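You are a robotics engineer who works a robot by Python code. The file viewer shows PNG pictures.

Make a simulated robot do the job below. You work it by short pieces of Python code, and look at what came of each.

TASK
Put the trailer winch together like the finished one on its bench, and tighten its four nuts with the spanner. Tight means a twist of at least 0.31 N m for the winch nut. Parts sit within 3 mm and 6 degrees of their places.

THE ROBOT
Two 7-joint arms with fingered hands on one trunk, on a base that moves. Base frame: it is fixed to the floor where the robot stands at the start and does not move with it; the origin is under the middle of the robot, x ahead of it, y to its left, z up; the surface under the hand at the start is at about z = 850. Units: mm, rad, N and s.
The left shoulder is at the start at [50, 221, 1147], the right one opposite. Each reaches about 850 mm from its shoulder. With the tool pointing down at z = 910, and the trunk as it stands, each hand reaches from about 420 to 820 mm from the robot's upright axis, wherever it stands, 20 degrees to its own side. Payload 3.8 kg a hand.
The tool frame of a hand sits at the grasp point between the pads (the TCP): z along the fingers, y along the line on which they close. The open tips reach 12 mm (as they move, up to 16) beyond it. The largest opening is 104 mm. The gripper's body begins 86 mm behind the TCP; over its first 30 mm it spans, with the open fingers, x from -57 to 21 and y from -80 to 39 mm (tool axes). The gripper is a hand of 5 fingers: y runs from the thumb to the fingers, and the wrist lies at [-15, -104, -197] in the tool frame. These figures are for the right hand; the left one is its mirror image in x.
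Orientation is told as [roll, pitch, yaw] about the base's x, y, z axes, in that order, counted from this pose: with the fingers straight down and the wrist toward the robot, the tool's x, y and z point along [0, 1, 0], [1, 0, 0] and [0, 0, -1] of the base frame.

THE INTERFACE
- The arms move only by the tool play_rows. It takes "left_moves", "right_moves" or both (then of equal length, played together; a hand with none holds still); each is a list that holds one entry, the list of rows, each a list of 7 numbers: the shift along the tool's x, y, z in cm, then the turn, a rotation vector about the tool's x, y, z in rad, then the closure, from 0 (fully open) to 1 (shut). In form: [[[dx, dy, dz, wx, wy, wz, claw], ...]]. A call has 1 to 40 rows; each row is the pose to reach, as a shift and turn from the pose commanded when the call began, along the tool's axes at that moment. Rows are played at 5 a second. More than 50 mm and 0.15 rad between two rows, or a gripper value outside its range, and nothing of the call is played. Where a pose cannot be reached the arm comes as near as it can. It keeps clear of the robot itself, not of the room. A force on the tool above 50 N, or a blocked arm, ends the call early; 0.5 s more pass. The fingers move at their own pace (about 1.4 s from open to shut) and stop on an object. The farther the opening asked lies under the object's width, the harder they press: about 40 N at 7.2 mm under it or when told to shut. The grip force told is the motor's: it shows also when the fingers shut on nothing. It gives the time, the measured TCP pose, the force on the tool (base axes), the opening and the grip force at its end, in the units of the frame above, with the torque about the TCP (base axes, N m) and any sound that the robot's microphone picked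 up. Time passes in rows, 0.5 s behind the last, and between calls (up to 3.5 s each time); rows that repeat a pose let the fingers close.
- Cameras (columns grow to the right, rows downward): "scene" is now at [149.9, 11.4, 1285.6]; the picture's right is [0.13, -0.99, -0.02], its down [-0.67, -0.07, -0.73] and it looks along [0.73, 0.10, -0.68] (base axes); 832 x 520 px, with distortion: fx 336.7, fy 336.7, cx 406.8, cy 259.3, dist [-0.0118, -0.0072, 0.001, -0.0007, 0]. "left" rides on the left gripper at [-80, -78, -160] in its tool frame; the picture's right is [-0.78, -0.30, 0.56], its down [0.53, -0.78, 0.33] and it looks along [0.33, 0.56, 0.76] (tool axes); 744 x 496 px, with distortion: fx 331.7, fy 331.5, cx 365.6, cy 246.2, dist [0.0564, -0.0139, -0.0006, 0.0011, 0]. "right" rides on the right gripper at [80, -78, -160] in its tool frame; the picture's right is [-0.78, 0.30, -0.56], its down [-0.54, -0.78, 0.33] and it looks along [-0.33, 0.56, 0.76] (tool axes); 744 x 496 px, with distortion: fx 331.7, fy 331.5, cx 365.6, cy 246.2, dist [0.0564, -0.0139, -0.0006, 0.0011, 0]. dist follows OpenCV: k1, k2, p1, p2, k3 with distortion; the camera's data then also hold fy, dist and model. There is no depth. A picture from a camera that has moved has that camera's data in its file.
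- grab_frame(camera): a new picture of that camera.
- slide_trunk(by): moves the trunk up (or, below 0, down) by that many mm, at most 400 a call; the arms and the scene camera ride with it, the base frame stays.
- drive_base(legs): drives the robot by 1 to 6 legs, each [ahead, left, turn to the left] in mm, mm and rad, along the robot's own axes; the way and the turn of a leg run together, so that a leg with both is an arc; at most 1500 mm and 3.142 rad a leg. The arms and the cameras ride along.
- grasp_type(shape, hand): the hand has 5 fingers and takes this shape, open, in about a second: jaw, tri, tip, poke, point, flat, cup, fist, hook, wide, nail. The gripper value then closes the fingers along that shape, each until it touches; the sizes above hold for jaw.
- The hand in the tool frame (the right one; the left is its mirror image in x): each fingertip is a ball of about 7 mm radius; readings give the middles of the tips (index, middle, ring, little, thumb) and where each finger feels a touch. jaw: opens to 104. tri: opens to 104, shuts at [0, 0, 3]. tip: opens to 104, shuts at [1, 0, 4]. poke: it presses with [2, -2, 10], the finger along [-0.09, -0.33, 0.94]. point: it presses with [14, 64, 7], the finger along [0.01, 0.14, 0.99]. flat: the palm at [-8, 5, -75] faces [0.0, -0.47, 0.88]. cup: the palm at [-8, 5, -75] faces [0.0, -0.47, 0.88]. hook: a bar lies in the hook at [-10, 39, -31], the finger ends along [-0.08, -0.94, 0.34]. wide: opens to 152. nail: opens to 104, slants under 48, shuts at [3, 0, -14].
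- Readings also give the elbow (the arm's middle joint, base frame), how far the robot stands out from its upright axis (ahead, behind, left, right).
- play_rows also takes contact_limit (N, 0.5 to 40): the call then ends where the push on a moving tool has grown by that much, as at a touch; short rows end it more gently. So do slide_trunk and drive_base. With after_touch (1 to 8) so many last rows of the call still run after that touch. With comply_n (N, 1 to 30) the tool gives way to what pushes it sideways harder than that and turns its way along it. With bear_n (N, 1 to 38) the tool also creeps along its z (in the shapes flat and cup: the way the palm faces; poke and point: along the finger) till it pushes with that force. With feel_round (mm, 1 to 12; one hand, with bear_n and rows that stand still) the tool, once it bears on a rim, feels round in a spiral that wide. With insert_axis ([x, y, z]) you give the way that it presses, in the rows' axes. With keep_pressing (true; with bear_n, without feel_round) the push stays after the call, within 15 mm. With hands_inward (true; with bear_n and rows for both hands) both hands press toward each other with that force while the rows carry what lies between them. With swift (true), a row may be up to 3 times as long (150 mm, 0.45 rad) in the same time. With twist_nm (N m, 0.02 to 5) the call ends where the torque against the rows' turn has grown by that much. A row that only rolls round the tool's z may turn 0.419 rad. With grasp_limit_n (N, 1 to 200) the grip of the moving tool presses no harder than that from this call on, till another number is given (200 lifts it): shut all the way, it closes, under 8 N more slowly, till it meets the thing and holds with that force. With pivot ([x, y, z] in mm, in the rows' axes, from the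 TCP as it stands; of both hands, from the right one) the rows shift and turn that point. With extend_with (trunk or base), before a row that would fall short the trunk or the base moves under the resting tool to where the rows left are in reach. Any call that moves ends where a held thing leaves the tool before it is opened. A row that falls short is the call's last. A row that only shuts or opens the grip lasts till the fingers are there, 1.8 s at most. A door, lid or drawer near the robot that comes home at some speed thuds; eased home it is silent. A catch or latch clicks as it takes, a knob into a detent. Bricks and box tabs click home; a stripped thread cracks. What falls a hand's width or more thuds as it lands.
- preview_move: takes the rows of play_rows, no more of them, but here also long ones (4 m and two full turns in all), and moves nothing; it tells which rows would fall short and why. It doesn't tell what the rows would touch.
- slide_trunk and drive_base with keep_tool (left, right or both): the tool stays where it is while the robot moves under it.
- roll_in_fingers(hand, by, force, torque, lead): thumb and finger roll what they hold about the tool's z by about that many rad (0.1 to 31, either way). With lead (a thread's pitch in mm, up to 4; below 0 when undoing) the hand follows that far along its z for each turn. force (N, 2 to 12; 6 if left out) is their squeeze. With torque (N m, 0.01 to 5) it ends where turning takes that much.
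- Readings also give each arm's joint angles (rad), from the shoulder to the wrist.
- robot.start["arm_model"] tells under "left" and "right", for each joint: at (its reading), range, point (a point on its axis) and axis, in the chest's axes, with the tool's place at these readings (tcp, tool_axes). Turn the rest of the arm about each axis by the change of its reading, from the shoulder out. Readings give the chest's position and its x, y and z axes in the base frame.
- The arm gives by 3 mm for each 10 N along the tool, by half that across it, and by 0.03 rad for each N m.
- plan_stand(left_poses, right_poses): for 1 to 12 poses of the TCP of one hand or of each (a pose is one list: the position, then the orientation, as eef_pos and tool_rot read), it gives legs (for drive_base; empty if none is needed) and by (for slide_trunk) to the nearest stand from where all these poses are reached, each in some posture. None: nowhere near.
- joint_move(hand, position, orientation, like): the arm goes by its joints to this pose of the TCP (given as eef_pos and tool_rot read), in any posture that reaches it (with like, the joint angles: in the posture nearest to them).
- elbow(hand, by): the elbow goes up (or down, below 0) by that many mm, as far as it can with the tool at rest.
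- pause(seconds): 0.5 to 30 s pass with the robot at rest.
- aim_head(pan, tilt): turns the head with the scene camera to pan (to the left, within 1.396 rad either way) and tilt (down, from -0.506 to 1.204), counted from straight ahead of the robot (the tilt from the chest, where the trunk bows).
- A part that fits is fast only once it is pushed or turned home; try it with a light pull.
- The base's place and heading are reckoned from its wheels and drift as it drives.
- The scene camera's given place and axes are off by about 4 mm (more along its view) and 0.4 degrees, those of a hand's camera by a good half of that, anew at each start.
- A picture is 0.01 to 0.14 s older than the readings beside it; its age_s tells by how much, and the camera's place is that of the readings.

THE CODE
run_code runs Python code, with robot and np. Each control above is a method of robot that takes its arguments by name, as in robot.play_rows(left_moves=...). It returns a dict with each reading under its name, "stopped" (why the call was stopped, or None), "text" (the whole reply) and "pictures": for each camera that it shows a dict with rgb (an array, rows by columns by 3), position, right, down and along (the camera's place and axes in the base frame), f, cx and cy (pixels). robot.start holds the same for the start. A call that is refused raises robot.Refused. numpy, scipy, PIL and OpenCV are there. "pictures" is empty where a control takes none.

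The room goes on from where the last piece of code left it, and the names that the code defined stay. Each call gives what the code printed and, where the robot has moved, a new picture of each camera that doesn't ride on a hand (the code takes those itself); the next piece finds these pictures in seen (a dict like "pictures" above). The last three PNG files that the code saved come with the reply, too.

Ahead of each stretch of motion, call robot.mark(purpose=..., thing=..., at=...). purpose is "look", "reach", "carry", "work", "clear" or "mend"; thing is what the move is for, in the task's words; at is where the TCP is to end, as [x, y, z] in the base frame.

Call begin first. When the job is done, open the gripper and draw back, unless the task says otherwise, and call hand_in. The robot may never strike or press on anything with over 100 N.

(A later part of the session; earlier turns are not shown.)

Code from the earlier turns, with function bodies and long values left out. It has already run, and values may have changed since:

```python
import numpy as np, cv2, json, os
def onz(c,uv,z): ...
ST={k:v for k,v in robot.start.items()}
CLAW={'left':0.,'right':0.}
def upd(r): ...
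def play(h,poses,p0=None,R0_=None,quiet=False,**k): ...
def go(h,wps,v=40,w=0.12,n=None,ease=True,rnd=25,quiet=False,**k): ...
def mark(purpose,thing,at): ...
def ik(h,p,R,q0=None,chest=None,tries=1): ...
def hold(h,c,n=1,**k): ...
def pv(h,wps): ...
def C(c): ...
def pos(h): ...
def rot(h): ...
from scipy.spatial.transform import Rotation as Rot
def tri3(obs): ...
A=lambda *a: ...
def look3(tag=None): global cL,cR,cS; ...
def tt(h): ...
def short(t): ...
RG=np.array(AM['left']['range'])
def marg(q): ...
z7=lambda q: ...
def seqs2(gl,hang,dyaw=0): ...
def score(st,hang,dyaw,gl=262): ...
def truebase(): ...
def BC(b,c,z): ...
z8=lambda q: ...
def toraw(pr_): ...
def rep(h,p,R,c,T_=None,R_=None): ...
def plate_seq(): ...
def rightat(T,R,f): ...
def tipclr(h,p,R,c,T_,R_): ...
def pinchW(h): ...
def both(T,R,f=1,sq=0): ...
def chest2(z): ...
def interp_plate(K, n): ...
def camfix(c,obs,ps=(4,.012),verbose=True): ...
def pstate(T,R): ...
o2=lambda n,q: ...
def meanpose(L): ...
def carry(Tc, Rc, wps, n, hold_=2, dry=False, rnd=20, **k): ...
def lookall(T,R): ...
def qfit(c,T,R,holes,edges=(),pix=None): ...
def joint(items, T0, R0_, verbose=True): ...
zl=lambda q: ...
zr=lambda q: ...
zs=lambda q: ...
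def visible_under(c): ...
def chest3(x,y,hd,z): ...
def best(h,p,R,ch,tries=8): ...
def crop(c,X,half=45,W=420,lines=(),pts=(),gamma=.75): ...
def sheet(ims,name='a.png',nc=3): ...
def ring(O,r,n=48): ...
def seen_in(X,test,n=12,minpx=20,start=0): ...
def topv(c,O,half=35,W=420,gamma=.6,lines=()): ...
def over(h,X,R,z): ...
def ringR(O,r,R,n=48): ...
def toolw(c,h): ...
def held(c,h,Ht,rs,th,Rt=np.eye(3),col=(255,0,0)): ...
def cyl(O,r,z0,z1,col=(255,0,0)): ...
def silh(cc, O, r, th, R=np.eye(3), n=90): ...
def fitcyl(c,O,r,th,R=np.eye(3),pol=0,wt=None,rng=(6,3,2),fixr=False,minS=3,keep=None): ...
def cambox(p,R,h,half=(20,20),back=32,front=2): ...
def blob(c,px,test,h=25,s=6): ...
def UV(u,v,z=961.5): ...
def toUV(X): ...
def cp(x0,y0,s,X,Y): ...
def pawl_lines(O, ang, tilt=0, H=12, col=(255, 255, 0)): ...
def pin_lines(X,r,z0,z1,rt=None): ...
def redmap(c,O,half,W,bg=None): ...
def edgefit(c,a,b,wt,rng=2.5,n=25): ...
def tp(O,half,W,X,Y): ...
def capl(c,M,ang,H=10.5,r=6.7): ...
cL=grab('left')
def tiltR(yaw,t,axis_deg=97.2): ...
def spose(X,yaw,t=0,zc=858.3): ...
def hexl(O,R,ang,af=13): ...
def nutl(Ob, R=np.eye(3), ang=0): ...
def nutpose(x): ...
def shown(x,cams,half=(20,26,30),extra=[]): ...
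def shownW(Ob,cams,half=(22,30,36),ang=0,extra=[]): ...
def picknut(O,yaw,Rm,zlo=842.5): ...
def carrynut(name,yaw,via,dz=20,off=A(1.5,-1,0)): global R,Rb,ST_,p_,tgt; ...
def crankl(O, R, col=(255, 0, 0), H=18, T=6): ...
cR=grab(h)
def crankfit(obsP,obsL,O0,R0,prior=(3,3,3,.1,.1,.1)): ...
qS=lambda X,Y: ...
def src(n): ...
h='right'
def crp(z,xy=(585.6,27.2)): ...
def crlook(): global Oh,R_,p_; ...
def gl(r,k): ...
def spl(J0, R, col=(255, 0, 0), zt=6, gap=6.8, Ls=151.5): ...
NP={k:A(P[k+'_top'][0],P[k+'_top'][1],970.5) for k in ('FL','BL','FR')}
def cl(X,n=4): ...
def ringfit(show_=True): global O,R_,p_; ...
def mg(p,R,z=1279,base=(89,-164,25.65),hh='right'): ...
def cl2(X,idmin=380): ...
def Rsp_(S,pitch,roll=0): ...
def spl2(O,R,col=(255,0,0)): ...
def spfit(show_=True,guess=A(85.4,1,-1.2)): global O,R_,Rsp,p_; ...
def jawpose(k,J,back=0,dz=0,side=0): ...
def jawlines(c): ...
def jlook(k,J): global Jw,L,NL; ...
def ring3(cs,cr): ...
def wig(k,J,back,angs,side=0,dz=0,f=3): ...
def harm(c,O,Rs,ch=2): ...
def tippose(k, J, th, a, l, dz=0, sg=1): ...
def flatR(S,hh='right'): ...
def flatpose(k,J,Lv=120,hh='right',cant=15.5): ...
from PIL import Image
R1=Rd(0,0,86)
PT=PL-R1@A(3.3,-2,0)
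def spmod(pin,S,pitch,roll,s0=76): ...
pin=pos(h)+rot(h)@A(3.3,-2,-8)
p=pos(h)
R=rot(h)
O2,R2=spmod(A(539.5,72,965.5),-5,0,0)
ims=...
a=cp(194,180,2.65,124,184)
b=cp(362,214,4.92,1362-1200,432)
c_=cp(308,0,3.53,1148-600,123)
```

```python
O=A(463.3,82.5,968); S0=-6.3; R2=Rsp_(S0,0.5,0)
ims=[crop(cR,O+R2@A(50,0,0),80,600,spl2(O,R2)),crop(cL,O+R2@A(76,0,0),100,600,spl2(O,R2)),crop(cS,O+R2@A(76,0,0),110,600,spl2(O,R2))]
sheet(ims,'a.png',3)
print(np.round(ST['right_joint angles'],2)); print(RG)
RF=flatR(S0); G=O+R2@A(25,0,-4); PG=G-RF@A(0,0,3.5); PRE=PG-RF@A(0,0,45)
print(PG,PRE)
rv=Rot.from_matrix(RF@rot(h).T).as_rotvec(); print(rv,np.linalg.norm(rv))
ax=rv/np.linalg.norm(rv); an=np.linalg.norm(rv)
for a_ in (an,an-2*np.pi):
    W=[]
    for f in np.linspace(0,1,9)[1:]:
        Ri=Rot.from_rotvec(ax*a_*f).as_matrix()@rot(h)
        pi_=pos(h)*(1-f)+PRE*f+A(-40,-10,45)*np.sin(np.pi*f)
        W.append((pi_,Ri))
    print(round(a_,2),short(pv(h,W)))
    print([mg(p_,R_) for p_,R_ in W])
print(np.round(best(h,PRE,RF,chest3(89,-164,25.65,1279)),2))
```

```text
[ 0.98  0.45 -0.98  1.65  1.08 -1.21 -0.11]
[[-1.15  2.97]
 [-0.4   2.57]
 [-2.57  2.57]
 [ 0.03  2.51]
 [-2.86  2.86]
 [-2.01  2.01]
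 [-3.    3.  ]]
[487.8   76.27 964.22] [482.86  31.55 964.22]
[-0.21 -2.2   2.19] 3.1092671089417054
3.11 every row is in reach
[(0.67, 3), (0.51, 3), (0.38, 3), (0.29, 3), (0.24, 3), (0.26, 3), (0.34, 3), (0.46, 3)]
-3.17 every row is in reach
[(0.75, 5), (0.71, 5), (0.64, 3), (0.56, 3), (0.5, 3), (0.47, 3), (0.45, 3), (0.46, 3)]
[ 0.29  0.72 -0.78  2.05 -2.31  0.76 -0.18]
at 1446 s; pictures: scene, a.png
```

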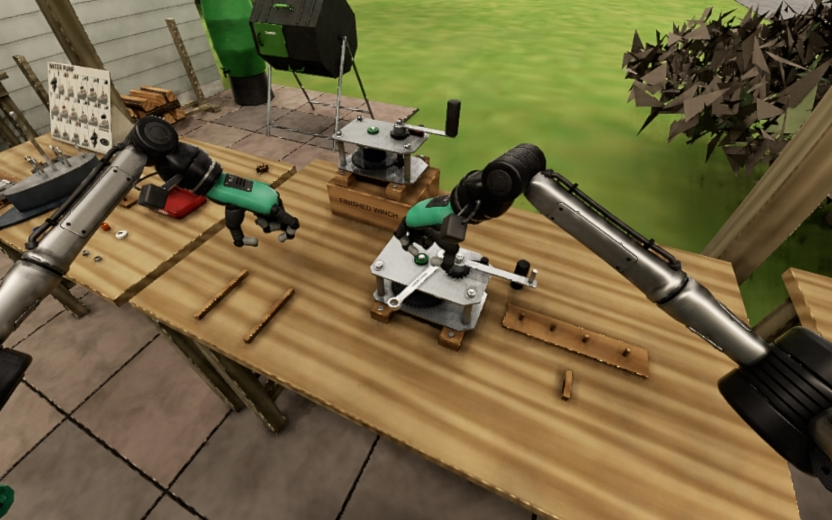

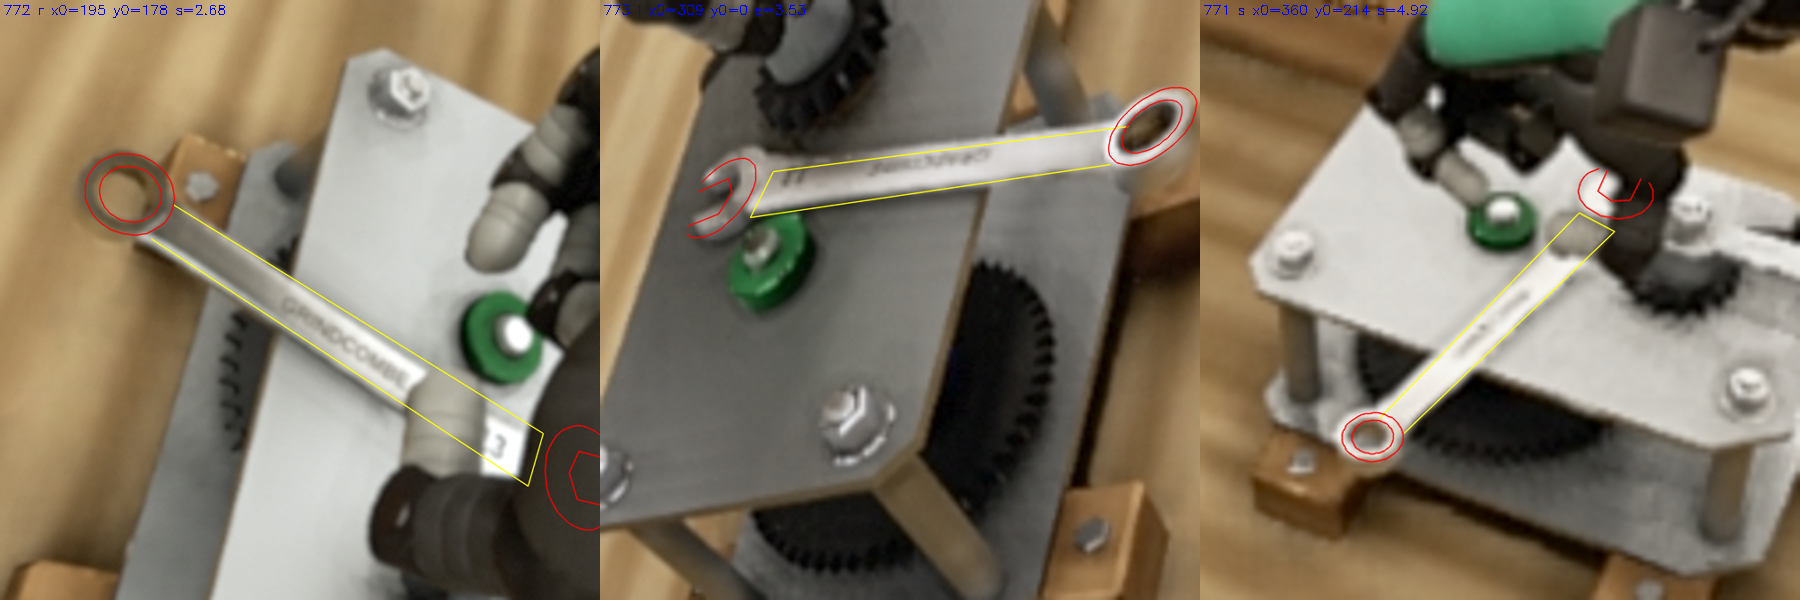

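```python
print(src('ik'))
ch=chest3(89,-164,25.65,1279)
def branches(p,R,tries=24):
    o=[x[1] for x in ik(h,np.array(p,float),R,chest=ch,tries=tries) if x[0]<2]
    out={}
    for q in o:
        k=('+' if q[5]>0 else '-')+('p' if q[6]>1 else 'n' if q[6]<-1 else '0')+('P' if q[4]>0 else 'N')
        if k not in out or marg(q).min()>marg(out[k]).min(): out[k]=q
    return out
for name,(p_,R_) in [('pre',(PRE,RF))]+[('%s %g'%(k,J),flatpose(k,J,128)) for k,J in (('FR',47.5),('FR',15),('PO',66),('PO',6),('PO',-20),('FL',51.5),('FL',20),('FL',-8.5),('FL',-35),('BL',0.5),('BL',-30))]:
    print(name,np.round(p_),{k:(np.round(q,2).tolist(),round(float(marg(q).min()),2)) for k,q in branches(p_,R_).items()})
```

```text
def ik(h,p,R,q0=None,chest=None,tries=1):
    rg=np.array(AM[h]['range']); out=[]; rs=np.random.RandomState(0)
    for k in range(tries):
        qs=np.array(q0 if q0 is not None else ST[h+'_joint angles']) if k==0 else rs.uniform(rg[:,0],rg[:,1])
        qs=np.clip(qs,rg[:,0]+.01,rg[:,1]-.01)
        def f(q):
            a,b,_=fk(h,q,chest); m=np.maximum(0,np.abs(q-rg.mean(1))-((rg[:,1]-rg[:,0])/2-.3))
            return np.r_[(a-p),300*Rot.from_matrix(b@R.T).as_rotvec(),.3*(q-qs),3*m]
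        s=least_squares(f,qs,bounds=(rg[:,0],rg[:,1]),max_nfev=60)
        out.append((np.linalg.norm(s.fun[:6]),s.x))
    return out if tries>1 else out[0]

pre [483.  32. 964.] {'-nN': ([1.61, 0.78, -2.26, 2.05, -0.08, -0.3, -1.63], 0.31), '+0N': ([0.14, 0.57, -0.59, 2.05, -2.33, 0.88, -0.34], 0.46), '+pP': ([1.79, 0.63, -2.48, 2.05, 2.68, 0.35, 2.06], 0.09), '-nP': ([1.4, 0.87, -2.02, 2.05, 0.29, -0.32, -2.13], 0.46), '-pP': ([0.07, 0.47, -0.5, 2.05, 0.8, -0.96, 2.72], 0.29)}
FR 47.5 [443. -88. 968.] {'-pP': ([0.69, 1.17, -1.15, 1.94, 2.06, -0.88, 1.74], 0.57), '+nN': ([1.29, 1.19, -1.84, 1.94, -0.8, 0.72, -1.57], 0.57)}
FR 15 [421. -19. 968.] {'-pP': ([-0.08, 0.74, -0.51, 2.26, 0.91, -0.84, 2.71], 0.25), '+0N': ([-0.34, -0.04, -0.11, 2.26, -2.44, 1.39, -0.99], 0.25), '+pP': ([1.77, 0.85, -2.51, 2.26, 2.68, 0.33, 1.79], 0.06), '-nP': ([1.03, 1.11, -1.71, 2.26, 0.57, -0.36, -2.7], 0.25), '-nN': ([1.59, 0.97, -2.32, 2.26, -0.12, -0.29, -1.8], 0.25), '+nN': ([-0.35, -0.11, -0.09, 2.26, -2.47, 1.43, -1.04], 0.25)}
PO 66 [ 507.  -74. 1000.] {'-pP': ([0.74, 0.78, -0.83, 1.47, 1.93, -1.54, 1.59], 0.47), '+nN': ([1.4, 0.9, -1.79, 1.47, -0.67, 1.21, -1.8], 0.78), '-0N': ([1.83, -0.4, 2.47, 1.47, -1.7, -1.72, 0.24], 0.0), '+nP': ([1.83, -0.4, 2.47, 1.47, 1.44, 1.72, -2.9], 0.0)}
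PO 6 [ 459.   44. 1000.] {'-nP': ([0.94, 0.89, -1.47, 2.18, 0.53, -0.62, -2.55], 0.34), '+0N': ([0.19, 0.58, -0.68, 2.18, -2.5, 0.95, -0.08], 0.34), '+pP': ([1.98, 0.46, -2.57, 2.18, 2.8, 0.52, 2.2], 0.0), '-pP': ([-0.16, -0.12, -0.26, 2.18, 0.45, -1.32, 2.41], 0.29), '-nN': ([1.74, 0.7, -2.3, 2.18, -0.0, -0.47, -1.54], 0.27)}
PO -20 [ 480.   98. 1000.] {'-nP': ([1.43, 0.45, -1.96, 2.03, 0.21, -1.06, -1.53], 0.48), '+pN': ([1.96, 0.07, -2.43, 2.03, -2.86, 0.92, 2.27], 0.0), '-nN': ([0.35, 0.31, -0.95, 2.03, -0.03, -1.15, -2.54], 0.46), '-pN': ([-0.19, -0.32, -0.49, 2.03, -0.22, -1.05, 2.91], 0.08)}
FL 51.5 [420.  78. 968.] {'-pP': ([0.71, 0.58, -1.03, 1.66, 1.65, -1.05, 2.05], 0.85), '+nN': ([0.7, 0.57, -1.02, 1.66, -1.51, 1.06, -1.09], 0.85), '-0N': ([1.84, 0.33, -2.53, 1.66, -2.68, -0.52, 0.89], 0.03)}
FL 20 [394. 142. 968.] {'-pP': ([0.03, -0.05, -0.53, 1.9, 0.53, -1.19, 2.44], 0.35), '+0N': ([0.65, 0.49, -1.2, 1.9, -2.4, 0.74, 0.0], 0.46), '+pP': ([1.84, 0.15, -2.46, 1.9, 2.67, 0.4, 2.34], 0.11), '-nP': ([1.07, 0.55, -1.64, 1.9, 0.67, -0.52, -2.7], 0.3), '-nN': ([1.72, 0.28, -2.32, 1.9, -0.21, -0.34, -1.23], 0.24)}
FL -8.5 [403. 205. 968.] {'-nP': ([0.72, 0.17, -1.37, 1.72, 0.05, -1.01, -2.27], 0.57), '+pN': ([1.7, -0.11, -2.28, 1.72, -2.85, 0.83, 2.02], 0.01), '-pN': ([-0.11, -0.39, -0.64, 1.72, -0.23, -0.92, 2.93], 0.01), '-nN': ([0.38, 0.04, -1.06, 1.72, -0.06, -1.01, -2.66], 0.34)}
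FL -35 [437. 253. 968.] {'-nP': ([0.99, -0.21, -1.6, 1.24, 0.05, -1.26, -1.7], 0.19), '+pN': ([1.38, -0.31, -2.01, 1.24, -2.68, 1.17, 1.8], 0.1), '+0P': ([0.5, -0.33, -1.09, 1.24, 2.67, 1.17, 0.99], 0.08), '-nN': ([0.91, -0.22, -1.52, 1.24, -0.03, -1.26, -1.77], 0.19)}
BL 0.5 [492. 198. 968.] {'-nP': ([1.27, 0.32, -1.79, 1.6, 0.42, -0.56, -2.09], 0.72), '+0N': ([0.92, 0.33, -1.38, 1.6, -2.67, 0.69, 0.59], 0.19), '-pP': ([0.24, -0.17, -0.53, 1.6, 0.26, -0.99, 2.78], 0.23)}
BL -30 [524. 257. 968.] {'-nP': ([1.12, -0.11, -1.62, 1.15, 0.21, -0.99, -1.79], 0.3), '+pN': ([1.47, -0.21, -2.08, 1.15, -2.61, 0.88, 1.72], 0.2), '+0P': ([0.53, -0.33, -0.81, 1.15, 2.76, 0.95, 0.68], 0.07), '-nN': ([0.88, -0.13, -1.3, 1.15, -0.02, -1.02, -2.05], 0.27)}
at 1446 s; pictures: none, as the robot has not moved
```

```python
def rollW(a_,n=6):
    W=[]
    for f in np.linspace(0,1,n+1)[1:]:
        Ri=Rot.from_rotvec(ax*a_*f).as_matrix()@rot(h)
        W.append((pos(h)*(1-f)+PRE*f+A(-40,-10,45)*np.sin(np.pi*f),Ri))
    return W
seqs={'a':(('FR',47.5),('FR',15),('PO',6),('PO',-24),('FL',-8.5),('FL',-35),('BL',0.5),('BL',-30)),
      'b':(('FR',47.5),('FR',15),('PO',66),('PO',36),('FL',51.5),('FL',20),('BL',0.5),('BL',-30)),
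      'c':(('FL',-8.5),('FL',-35),('BL',0.5),('BL',-30),('PO',6),('PO',-24),('FR',47.5),('FR',15)),
      'd':(('FR',-12.5),('FR',-40))}
for a_ in (an,an-2*np.pi):
    for k,s in seqs.items():
        W=rollW(a_)+[(PG,RF)]+[flatpose(n_,J,128) for n_,J in s]
        print(round(a_,2),k,pv(h,W)[:600])
```

```text
3.11 a every row is in reach
3.11 b every row is in reach
3.11 c every row is in reach
3.11 d every row is in reach
-3.17 a every row is in reach
-3.17 b every row is in reach
-3.17 c every row is in reach
-3.17 d every row is in reach
at 1446 s; pictures: scene
```

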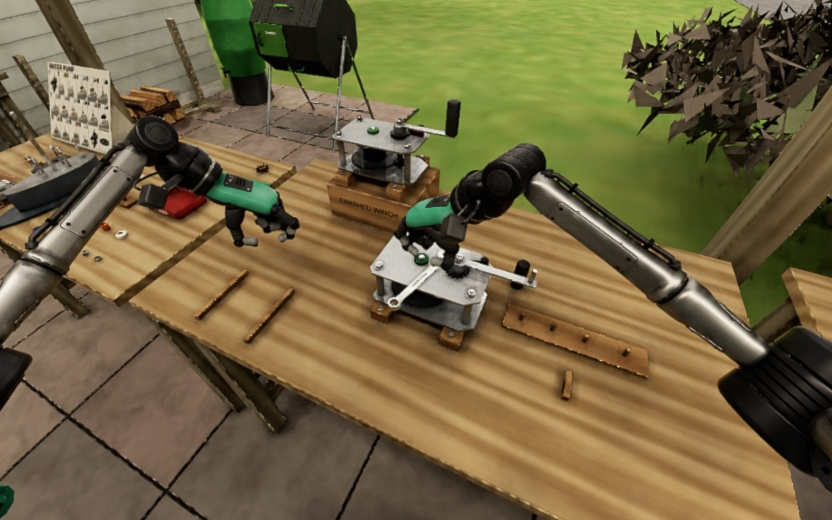

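```python
for a_ in (an,an-2*np.pi):
    q=np.array(ST['right_joint angles']); print(a_)
    for p_,R_ in rollW(a_,12):
        e,q=ik(h,p_,R_,q0=q,chest=ch)
        print(np.round(q,2),round(e,1),'cam',np.round(p_+R_@A(80,-78,-160)),'lo',[np.round(p_+R_@A(*v)).astype(int).tolist() for v in((-58,41,-20),(24,41,-20),(-58,41,-90))])
```

```text
3.1092671089417054
[ 1.    0.5  -1.03  1.79  1.03 -1.21 -0.23] 0.0 cam [ 417.  -30. 1166.] lo [[565, 105, 1053], [485, 96, 1037], [552, 104, 1122]]
[ 1.02  0.54 -1.08  1.9   0.98 -1.21 -0.37] 0.0 cam [ 396.  -51. 1155.] lo [[536, 108, 1066], [463, 84, 1037], [511, 105, 1131]]
[ 1.04  0.57 -1.14  2.    0.92 -1.2  -0.51] 0.0 cam [ 383.  -74. 1142.] lo [[506, 108, 1074], [445, 72, 1033], [470, 101, 1134]]
[ 1.05  0.61 -1.2   2.09  0.85 -1.17 -0.66] 0.0 cam [ 379.  -95. 1128.] lo [[477, 106, 1077], [432, 59, 1027], [433, 92, 1130]]
[ 1.07  0.66 -1.27  2.17  0.78 -1.13 -0.83] 0.0 cam [ 382. -115. 1113.] lo [[451, 101, 1074], [425, 46, 1019], [401, 79, 1118]]
[ 1.08  0.71 -1.35  2.23  0.7  -1.07 -1.01] 0.0 cam [ 394. -132. 1098.] lo [[428, 93, 1065], [423, 35, 1007], [376, 62, 1100]]
[ 1.1   0.76 -1.43  2.26  0.63 -0.98 -1.2 ] 0.0 cam [ 412. -145. 1084.] lo [[412, 82, 1050], [428, 24, 994], [360, 43, 1076]]
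[ 1.12  0.82 -1.52  2.27  0.55 -0.88 -1.41] 0.0 cam [ 436. -153. 1071.] lo [[401, 70, 1030], [437, 16, 980], [353, 22, 1048]]
[ 1.14  0.86 -1.61  2.25  0.49 -0.75 -1.62] 0.0 cam [ 463. -156. 1060.] lo [[397, 57, 1006], [451, 10, 965], [356, 1, 1016]]
[ 1.19  0.89 -1.71  2.21  0.44 -0.62 -1.84] 0.0 cam [ 492. -154. 1051.] lo [[400, 44, 979], [468, 7, 950], [369, -19, 984]]
[ 1.26  0.9  -1.82  2.14  0.41 -0.47 -2.05] 0.0 cam [ 520. -147. 1045.] lo [[409, 30, 951], [486, 7, 936], [389, -37, 952]]
[ 1.34  0.88 -1.96  2.05  0.36 -0.33 -2.24] 0.0 cam [ 545. -136. 1042.] lo [[423, 18, 923], [505, 9, 923], [415, -52, 923]]
-3.173918198237881
[ 0.93  0.48 -0.92  1.7   1.11 -1.24  0.13] 0.0 cam [ 449.   -4. 1195.] lo [[586, 82, 1032], [508, 103, 1047], [598, 79, 1101]]
[ 0.88  0.5  -0.86  1.74  1.13 -1.26  0.36] 0.0 cam [ 457.   -1. 1211.] lo [[576, 64, 1025], [507, 98, 1054], [600, 56, 1091]]
[ 0.82  0.52 -0.81  1.79  1.15 -1.26  0.59] 0.0 cam [ 470.   -3. 1222.] lo [[562, 46, 1017], [508, 91, 1058], [596, 32, 1077]]
[ 0.74  0.55 -0.76  1.85  1.16 -1.25  0.83] 0.0 cam [ 485.   -9. 1225.] lo [[546, 29, 1007], [509, 82, 1058], [587, 7, 1059]]
[ 0.65  0.57 -0.7   1.9   1.15 -1.23  1.06] 0.0 cam [ 501.  -19. 1221.] lo [[527, 15, 995], [511, 72, 1052], [572, -16, 1039]]
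[ 0.55  0.58 -0.65  1.95  1.14 -1.2   1.29] 0.0 cam [ 517.  -33. 1210.] lo [[507, 4, 983], [512, 61, 1042], [553, -36, 1018]]
[ 0.45  0.59 -0.6   1.99  1.11 -1.16  1.52] 0.0 cam [ 532.  -49. 1191.] lo [[488, -4, 971], [514, 49, 1028], [531, -52, 996]]
[ 0.35  0.57 -0.55  2.03  1.06 -1.13  1.74] 0.0 cam [ 544.  -67. 1167.] lo [[469, -7, 959], [514, 38, 1010], [506, -64, 976]]
[ 0.24  0.54 -0.51  2.05  1.   -1.09  1.96] 0.0 cam [ 552.  -86. 1138.] lo [[452, -6, 947], [514, 29, 989], [481, -69, 957]]
[ 0.15  0.49 -0.47  2.06  0.93 -1.07  2.18] 0.0 cam [ 555. -105. 1107.] lo [[439, -1, 937], [512, 20, 967], [456, -69, 942]]
[ 0.07  0.42 -0.43  2.06  0.85 -1.06  2.39] 0.0 cam [ 552. -122. 1074.] lo [[429, 7, 929], [509, 13, 945], [434, -63, 930]]
[-0.    0.33 -0.39  2.05  0.76 -1.06  2.59] 0.0 cam [ 545. -136. 1042.] lo [[423, 18, 923], [505, 9, 923], [415, -52, 923]]
at 1446 s; pictures: none, as the robot has not moved
```

```python
mark('reach','spanner',PG)
upd(robot.grasp_type(shape='tri',hand='right')); CLAW[h]=0
W=rollW(an,8)
r=go(h,[(p_,R_,min(0.66,0.66*(i+1)/4)) for i,(p_,R_) in enumerate(W)],v=30,w=0.125)
print(pos(h),PRE,np.round(ST['right_joint angles'],2),ST['right_fingertips'])
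look3()
ims=[crop(cR,O+R2@A(60,0,0),100,600,spl2(O,R2)),crop(cL,O+R2@A(30,0,0),100,600,spl2(O,R2)),crop(cS,O+R2@A(50,0,0),110,600,spl2(O,R2))]
sheet(ims,'a.png',3); Image.fromarray(cR['rgb']).save('r.png')
```

```text
right t 1452.9 pos [500.6, 41.2, 966.0] rot [ -74.6   89.7 -169.9] F [-0.3, -0.1, -1.1] T [0.02, -0.01, 0.02] w 34.4 g 0.1 stopped None
   | right joints allow a turn about the tool's z of: [5.585, -3.316]
[485.37  31.64 966.  ] [482.86  31.55 964.22] [ 1.32  0.88 -1.92  2.04  0.43 -0.34 -2.31] [[9.3, 25.6, 4.1], [-8.9, 25.4, 4.0], [-24.9, -6.0, -55.2], [-36.0, -7.6, -61.6], [0.9, -26.1, 4.8]]
at 1453 s; pictures: scene, a.png, r.png
```

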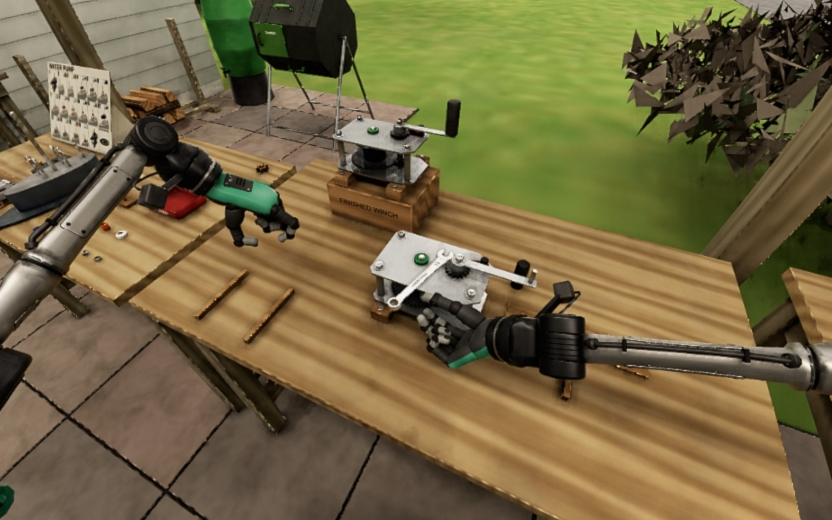

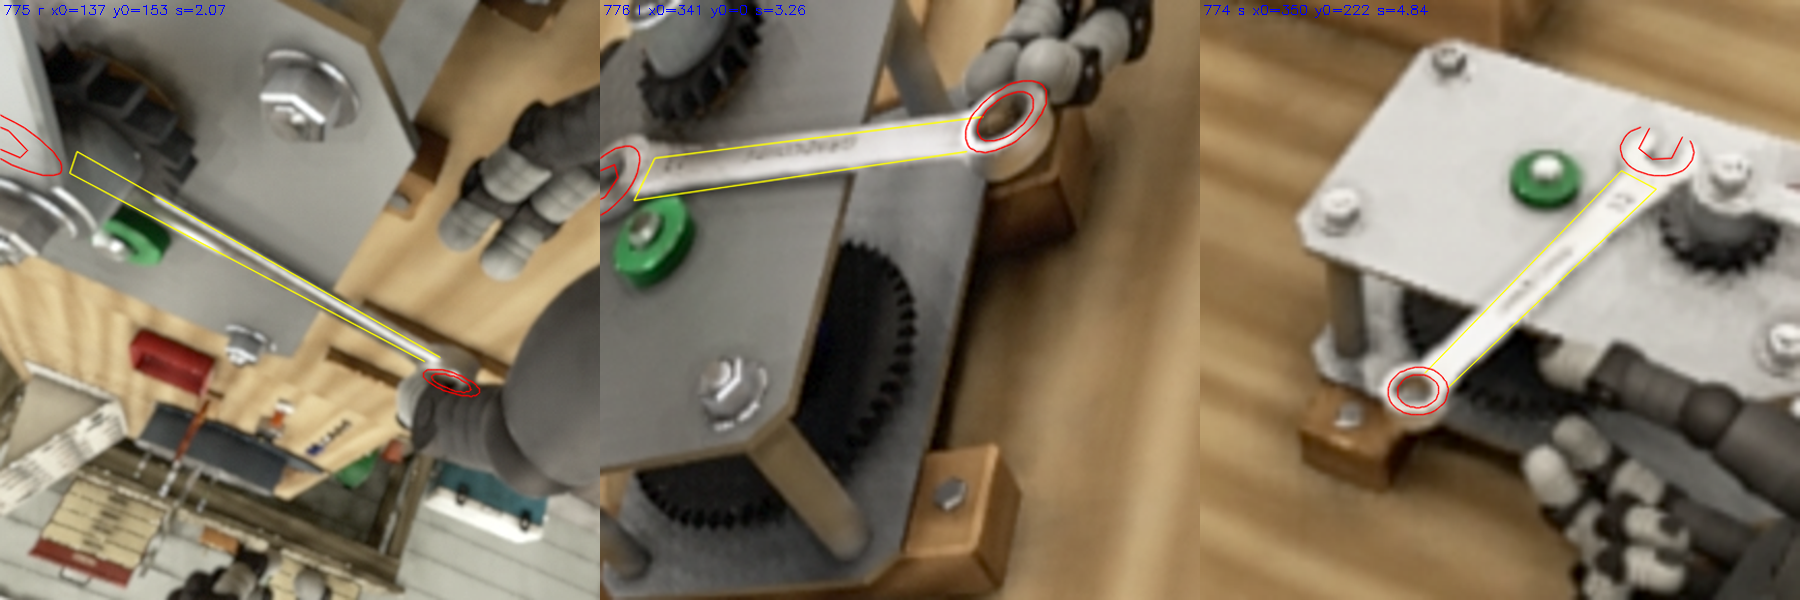

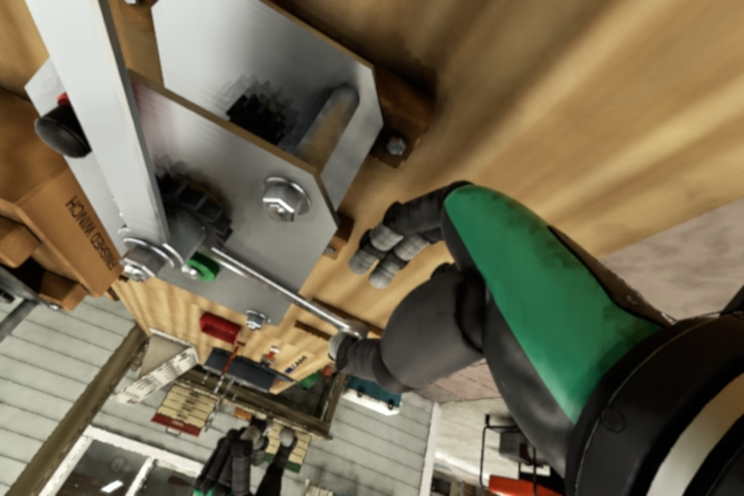

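```python
G=O+R2@A(27,0,-3.6); PG=G-RF@A(0,0,4.2)
r=go(h,[(PG,RF,0.8)],v=14,contact_limit=3)
print(pos(h),PG,ST['right_fingertips'],np.round(np.degrees(Rot.from_matrix(rot(h)@RF.T).as_rotvec()),2))
look3()
ims=[crop(cR,O+R2@A(27,0,0),45,600,spl2(O,R2)),crop(cL,O+R2@A(27,0,0),45,600,spl2(O,R2)),crop(cS,O+R2@A(27,0,0),45,600,spl2(O,R2))]
ims+=[crop(cR,NP['FR'],20,600,nutl(NP['FR']-A(0,0,9),ang=47.5+30)),crop(cR,NP['PO'],20,600,nutl(NP['PO']-A(0,0,9),ang=6+30)),crop(cR,NP['FR'],20,600)]
sheet(ims,'a.png',3)
```

```text
right t 1455.3 pos [504.1, 85.4, 964.4] rot [ 27.3  89.8 -68.2] F [0.3, -0.4, -0.3] T [0.02, -0.02, 0.02] w 20.7 g 0.0 stopped None
   | right joints allow a turn about the tool's z of: [5.411, -2.793]
[489.5   75.79 964.4 ] [489.71  75.36 964.64] [[9.3, 17.2, 3.8], [-8.9, 16.4, 3.5], [-25.8, -8.1, -55.6], [-36.0, -7.6, -61.6], [-0.8, -15.6, 1.9]] [-0.15 -0.06 -0.09]
at 1455 s; pictures: scene, a.png
```

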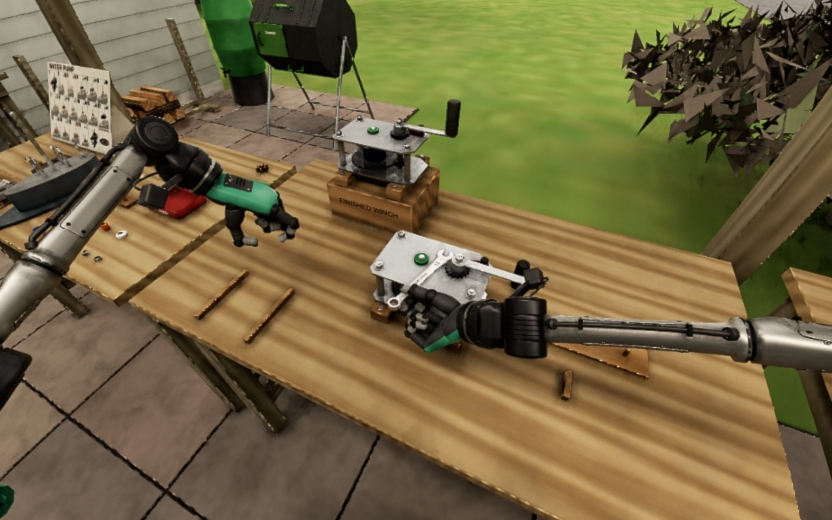

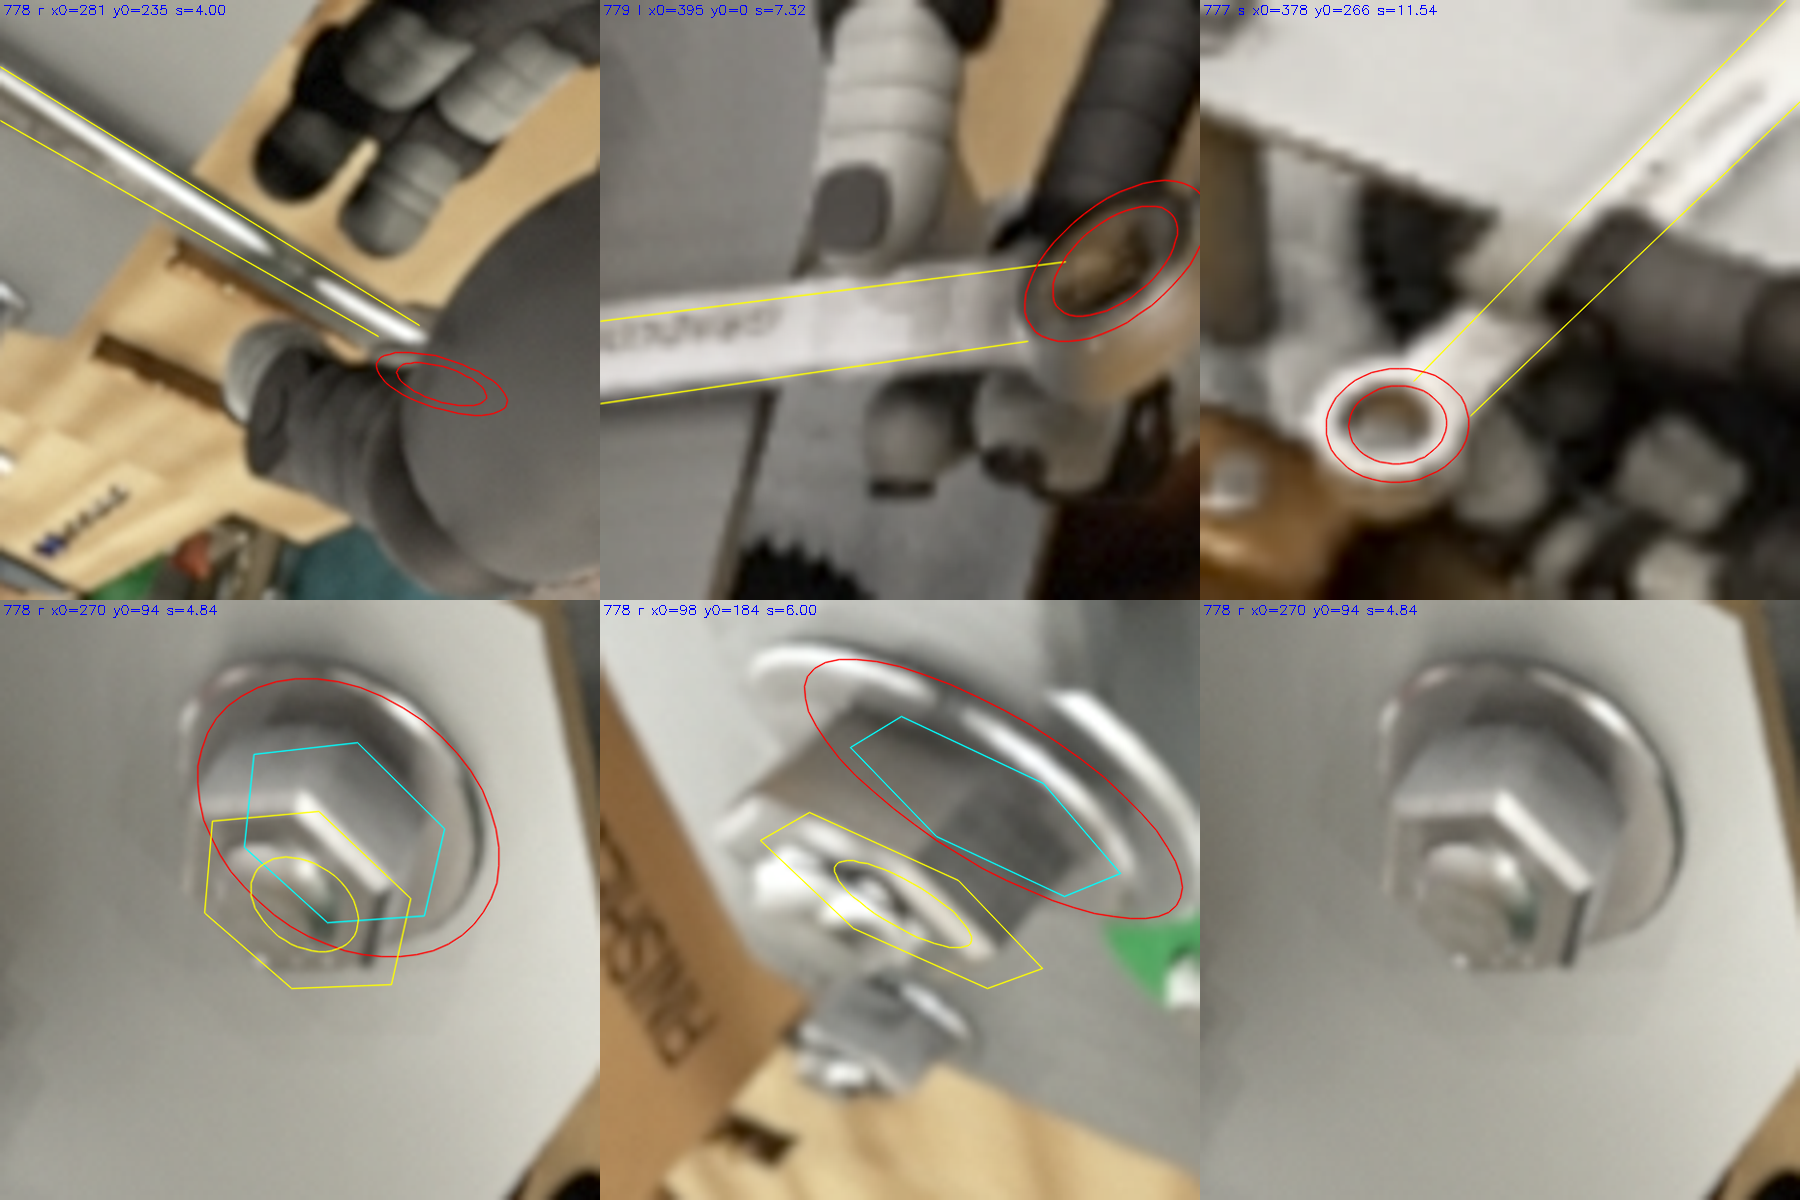

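```python
r=hold(h,1,4,grasp_limit_n=7)
print(tt(h),ST['right_fingertips'])
look3()
ims=[crop(cR,O+R2@A(60,0,0),90,600,spl2(O,R2)),crop(cL,O+R2@A(76,0,0),100,600,spl2(O,R2)),crop(cS,O+R2@A(76,0,0),90,600,spl2(O,R2))]
sheet(ims,'a.png',3)
```

```text
right t 1457.2 pos [503.9, 85.3, 964.2] rot [ 21.   89.8 -74.6] F [-0.5, 0.6, 0.3] T [-0.01, 0.02, -0.02] w 0.2 g 7.1 stopped None
   | left_mean force: [0.09, 0.1, -0.18]
   | right_mean force: [0.14, -0.24, -0.11]
   | right_touch: [[8.1, 0.0, 4.9], [-8.8, 0.4, 3.7], -, -, [-0.6, -4.8, 3.3]]
   | right joints allow a turn about the tool's z of: [5.411, -2.793]
[8.1, 0.0, 4.9] [-8.8, 0.4, 3.7] [-0.6, -4.8, 3.3] [[8.0, 5.7, 3.9], [-8.6, 6.0, 4.5], [-25.0, -7.8, -62.2], [-36.1, -8.1, -68.6], [0.3, -10.1, 2.9]]
at 1457 s; pictures: scene, a.png
```

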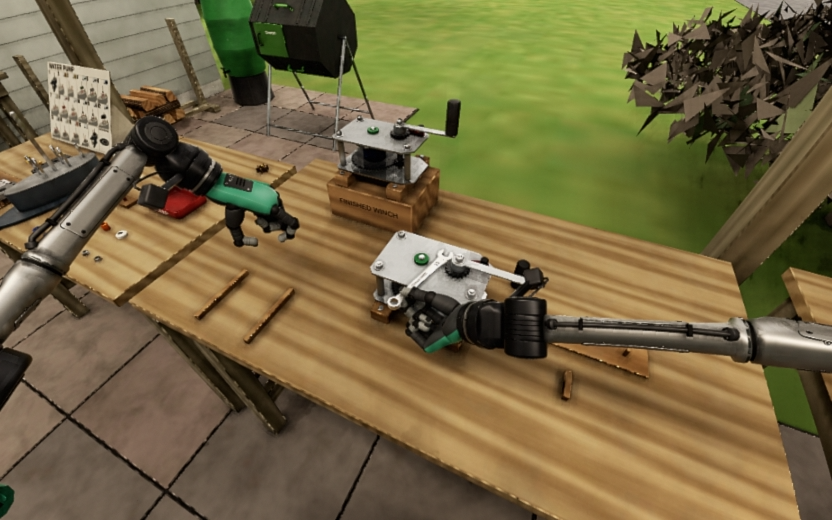

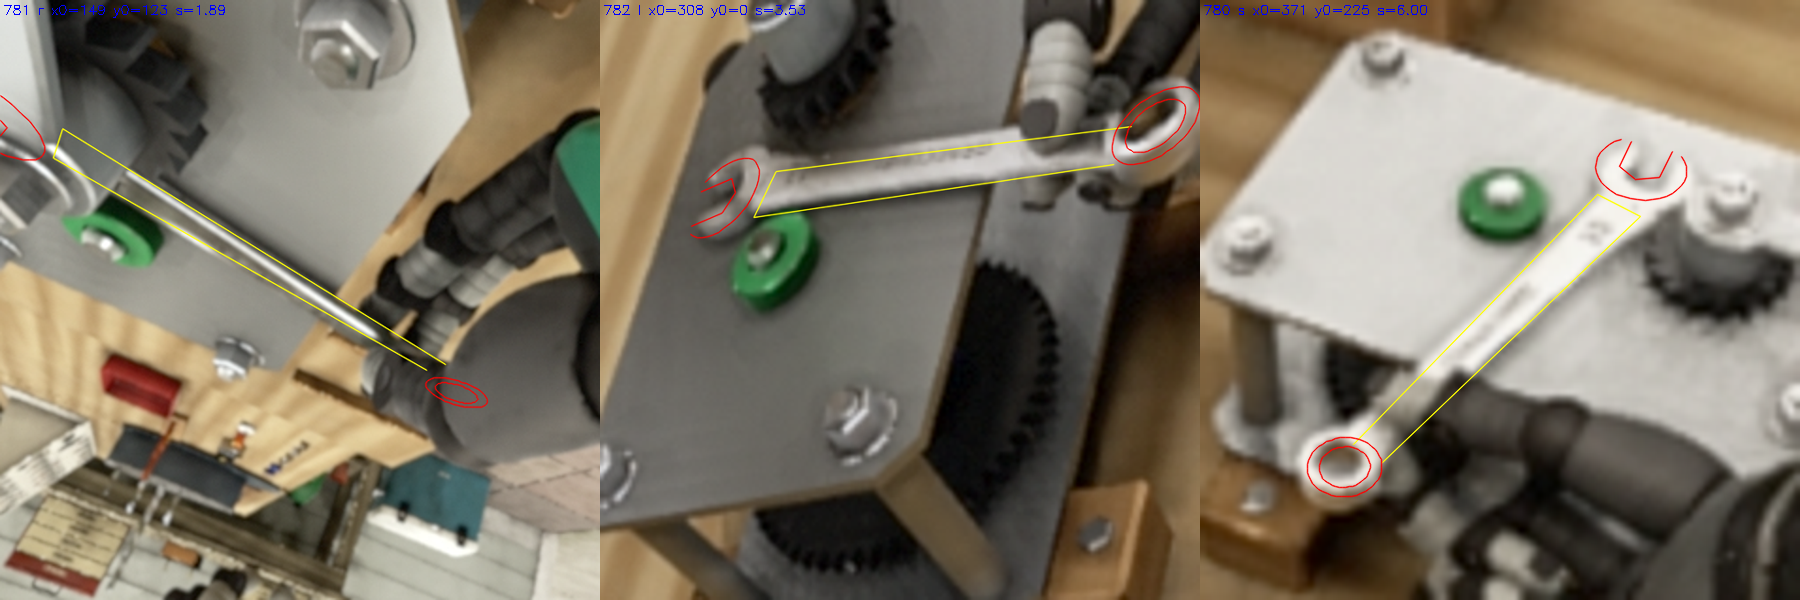

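```python
r=hold(h,1,3,grasp_limit_n=20)
print(tt(h),ST['right_fingertips'])
p=pos(h); R=rot(h)
pFR,RFR=flatpose('FR',47.5,126)
mark('carry','spanner',pFR)
r=go(h,[(p+A(-22,4,22),R,1)],v=10)
print(tt(h),ST['right_fingertips'])
look3()
O3=O+pos(h)-p+A(0,0,1.5)
ims=[crop(cR,O3+R2@A(90,0,0),90,600,spl2(O3,R2)),crop(cL,O3+R2@A(76,0,0),100,600,spl2(O3,R2)),crop(cS,O3+R2@A(76,0,0),90,600,spl2(O3,R2))]
sheet(ims,'a.png',3)
```

```text
right t 1457.9 pos [503.9, 85.3, 964.3] rot [ 31.9  89.8 -63.5] F [-0.1, -0.9, 0.0] T [0.01, -0.02, -0.02] w 0.2 g 19.7 stopped None
   | left_mean force: [0.19, -0.28, -0.04]
   | right_mean force: [0.12, -0.52, 0.11]
   | right_touch: [[8.1, 0.0, 4.1], [-12.8, -0.6, 2.8], -, -, [-1.7, -3.6, 3.6]]
   | right joints allow a turn about the tool's z of: [5.411, -2.793]
[8.1, 0.0, 4.1] [-12.8, -0.6, 2.8] [-1.7, -3.6, 3.6] [[8.1, 4.5, 3.5], [-12.8, 4.4, 4.5], [-25.0, -5.8, -65.1], [-37.5, -5.2, -69.9], [-2.0, -8.2, 2.3]]
right t 1459.5 pos [482.2, 87.3, 986.2] rot [  -4.4   89.8 -100. ] F [-0.7, 0.0, -0.2] T [0.05, 0.06, 0.02] w 0.2 g 19.7 stopped None
   | right_touch: [[7.3, 0.6, 4.7], [-5.7, -0.2, 2.9], -, -, [-0.3, -5.0, 2.8]]
   | right joints allow a turn about the tool's z of: [5.411, -2.618]
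[7.3, 0.6, 4.7] [-5.7, -0.2, 2.9] [-0.3, -5.0, 2.8] [[6.0, 4.3, 3.9], [-6.8, 2.7, 2.7], [-25.7, -5.3, -65.3], [-37.5, -5.2, -69.9], [1.8, -8.3, 2.3]]
at 1460 s; pictures: scene, a.png
```

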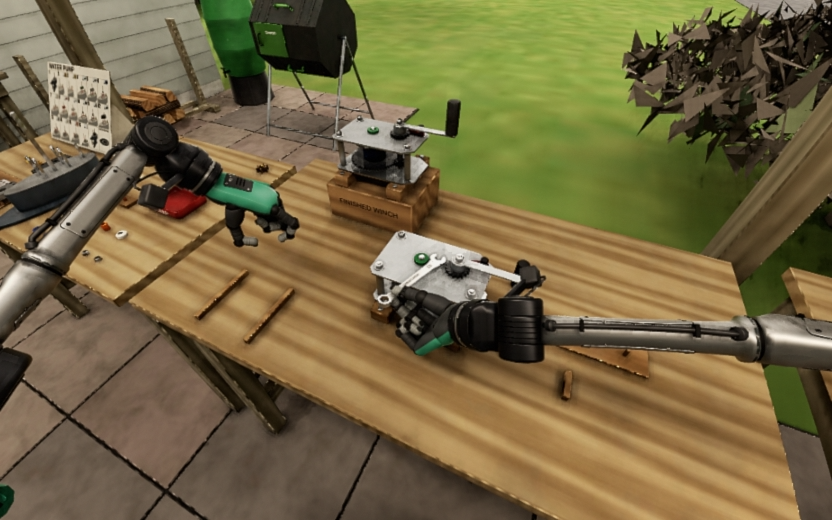

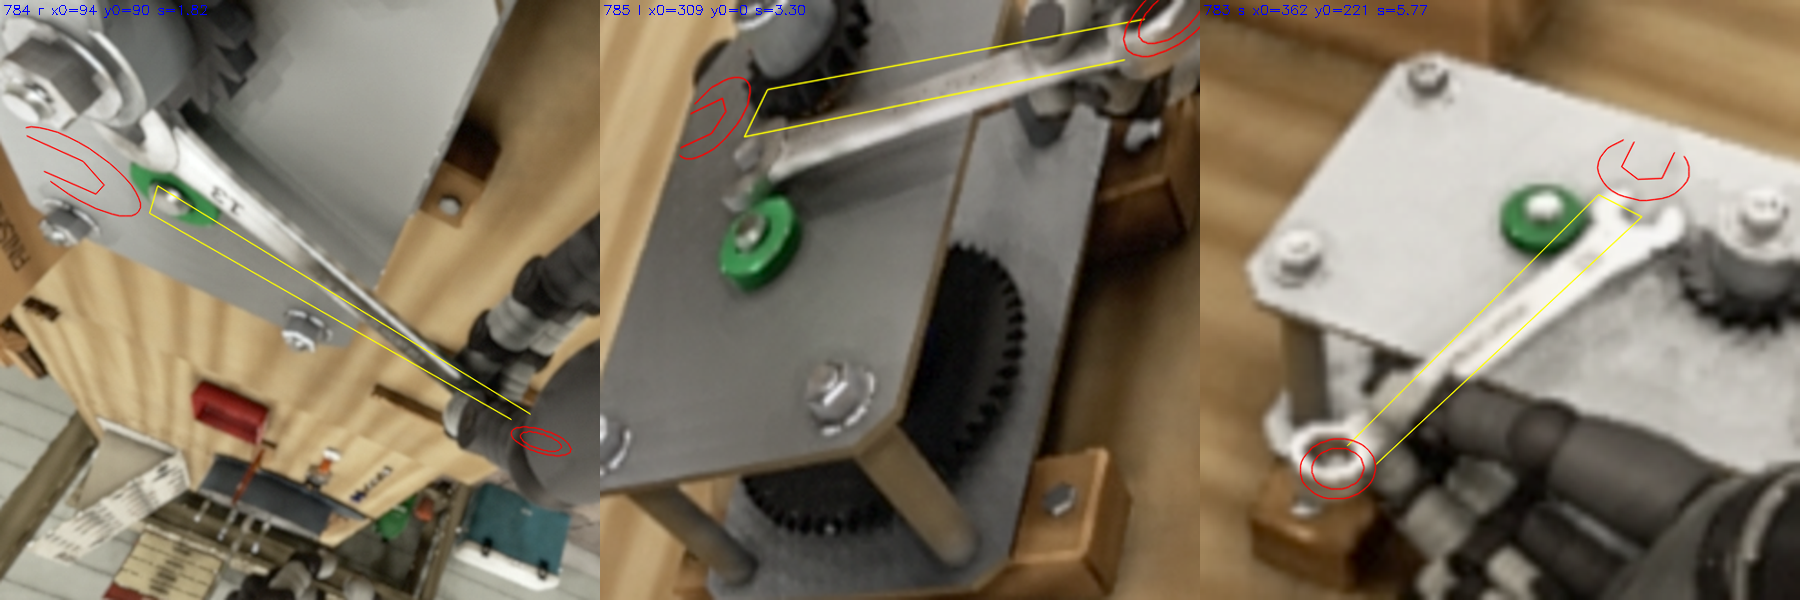

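```python
ims=[]
for i in range(3):
    r=upd(robot.pause(seconds=0.6)); print(ST['right_mean force'],ST['right_wrist_torque'],tt(h),ST['right_fingertips'][:2],ST['right_fingertips'][4])
    look3()
    ims+=[crop(cR,O3+R2@A(130,0,-15),40,500),crop(cR,O3+R2@A(27,0,-4),35,500),crop(cL,O3+R2@A(130,0,-15),40,500)]
sheet(ims,'a.png',3)
```

```text
[0.2, -0.04, -0.91] [0.0, 0.05, 0.01] [6.8, 0.9, 4.6] [-5.2, -0.9, 3.3] [-0.1, -4.6, 2.8] [[6.0, 4.3, 3.9], [-6.8, 2.7, 2.7]] [1.8, -8.3, 2.3]
[0.19, 0.39, -0.69] [0.02, 0.01, 0.01] [7.1, 0.9, 3.9] [-5.2, -1.3, 3.4] [0.1, -5.3, 3.1] [[6.0, 4.3, 3.9], [-6.8, 2.7, 2.7]] [1.8, -8.3, 2.3]
[-0.23, 0.39, -0.5] [0.0, -0.01, 0.03] [8.9, 0.9, 4.3] [-9.9, -0.9, 3.2] [-1.1, -4.9, 2.8] [[9.3, 5.2, 3.7], [-9.8, 3.7, 2.9]] [-1.3, -9.1, 3.2]
at 1461 s; pictures: scene, a.png
```

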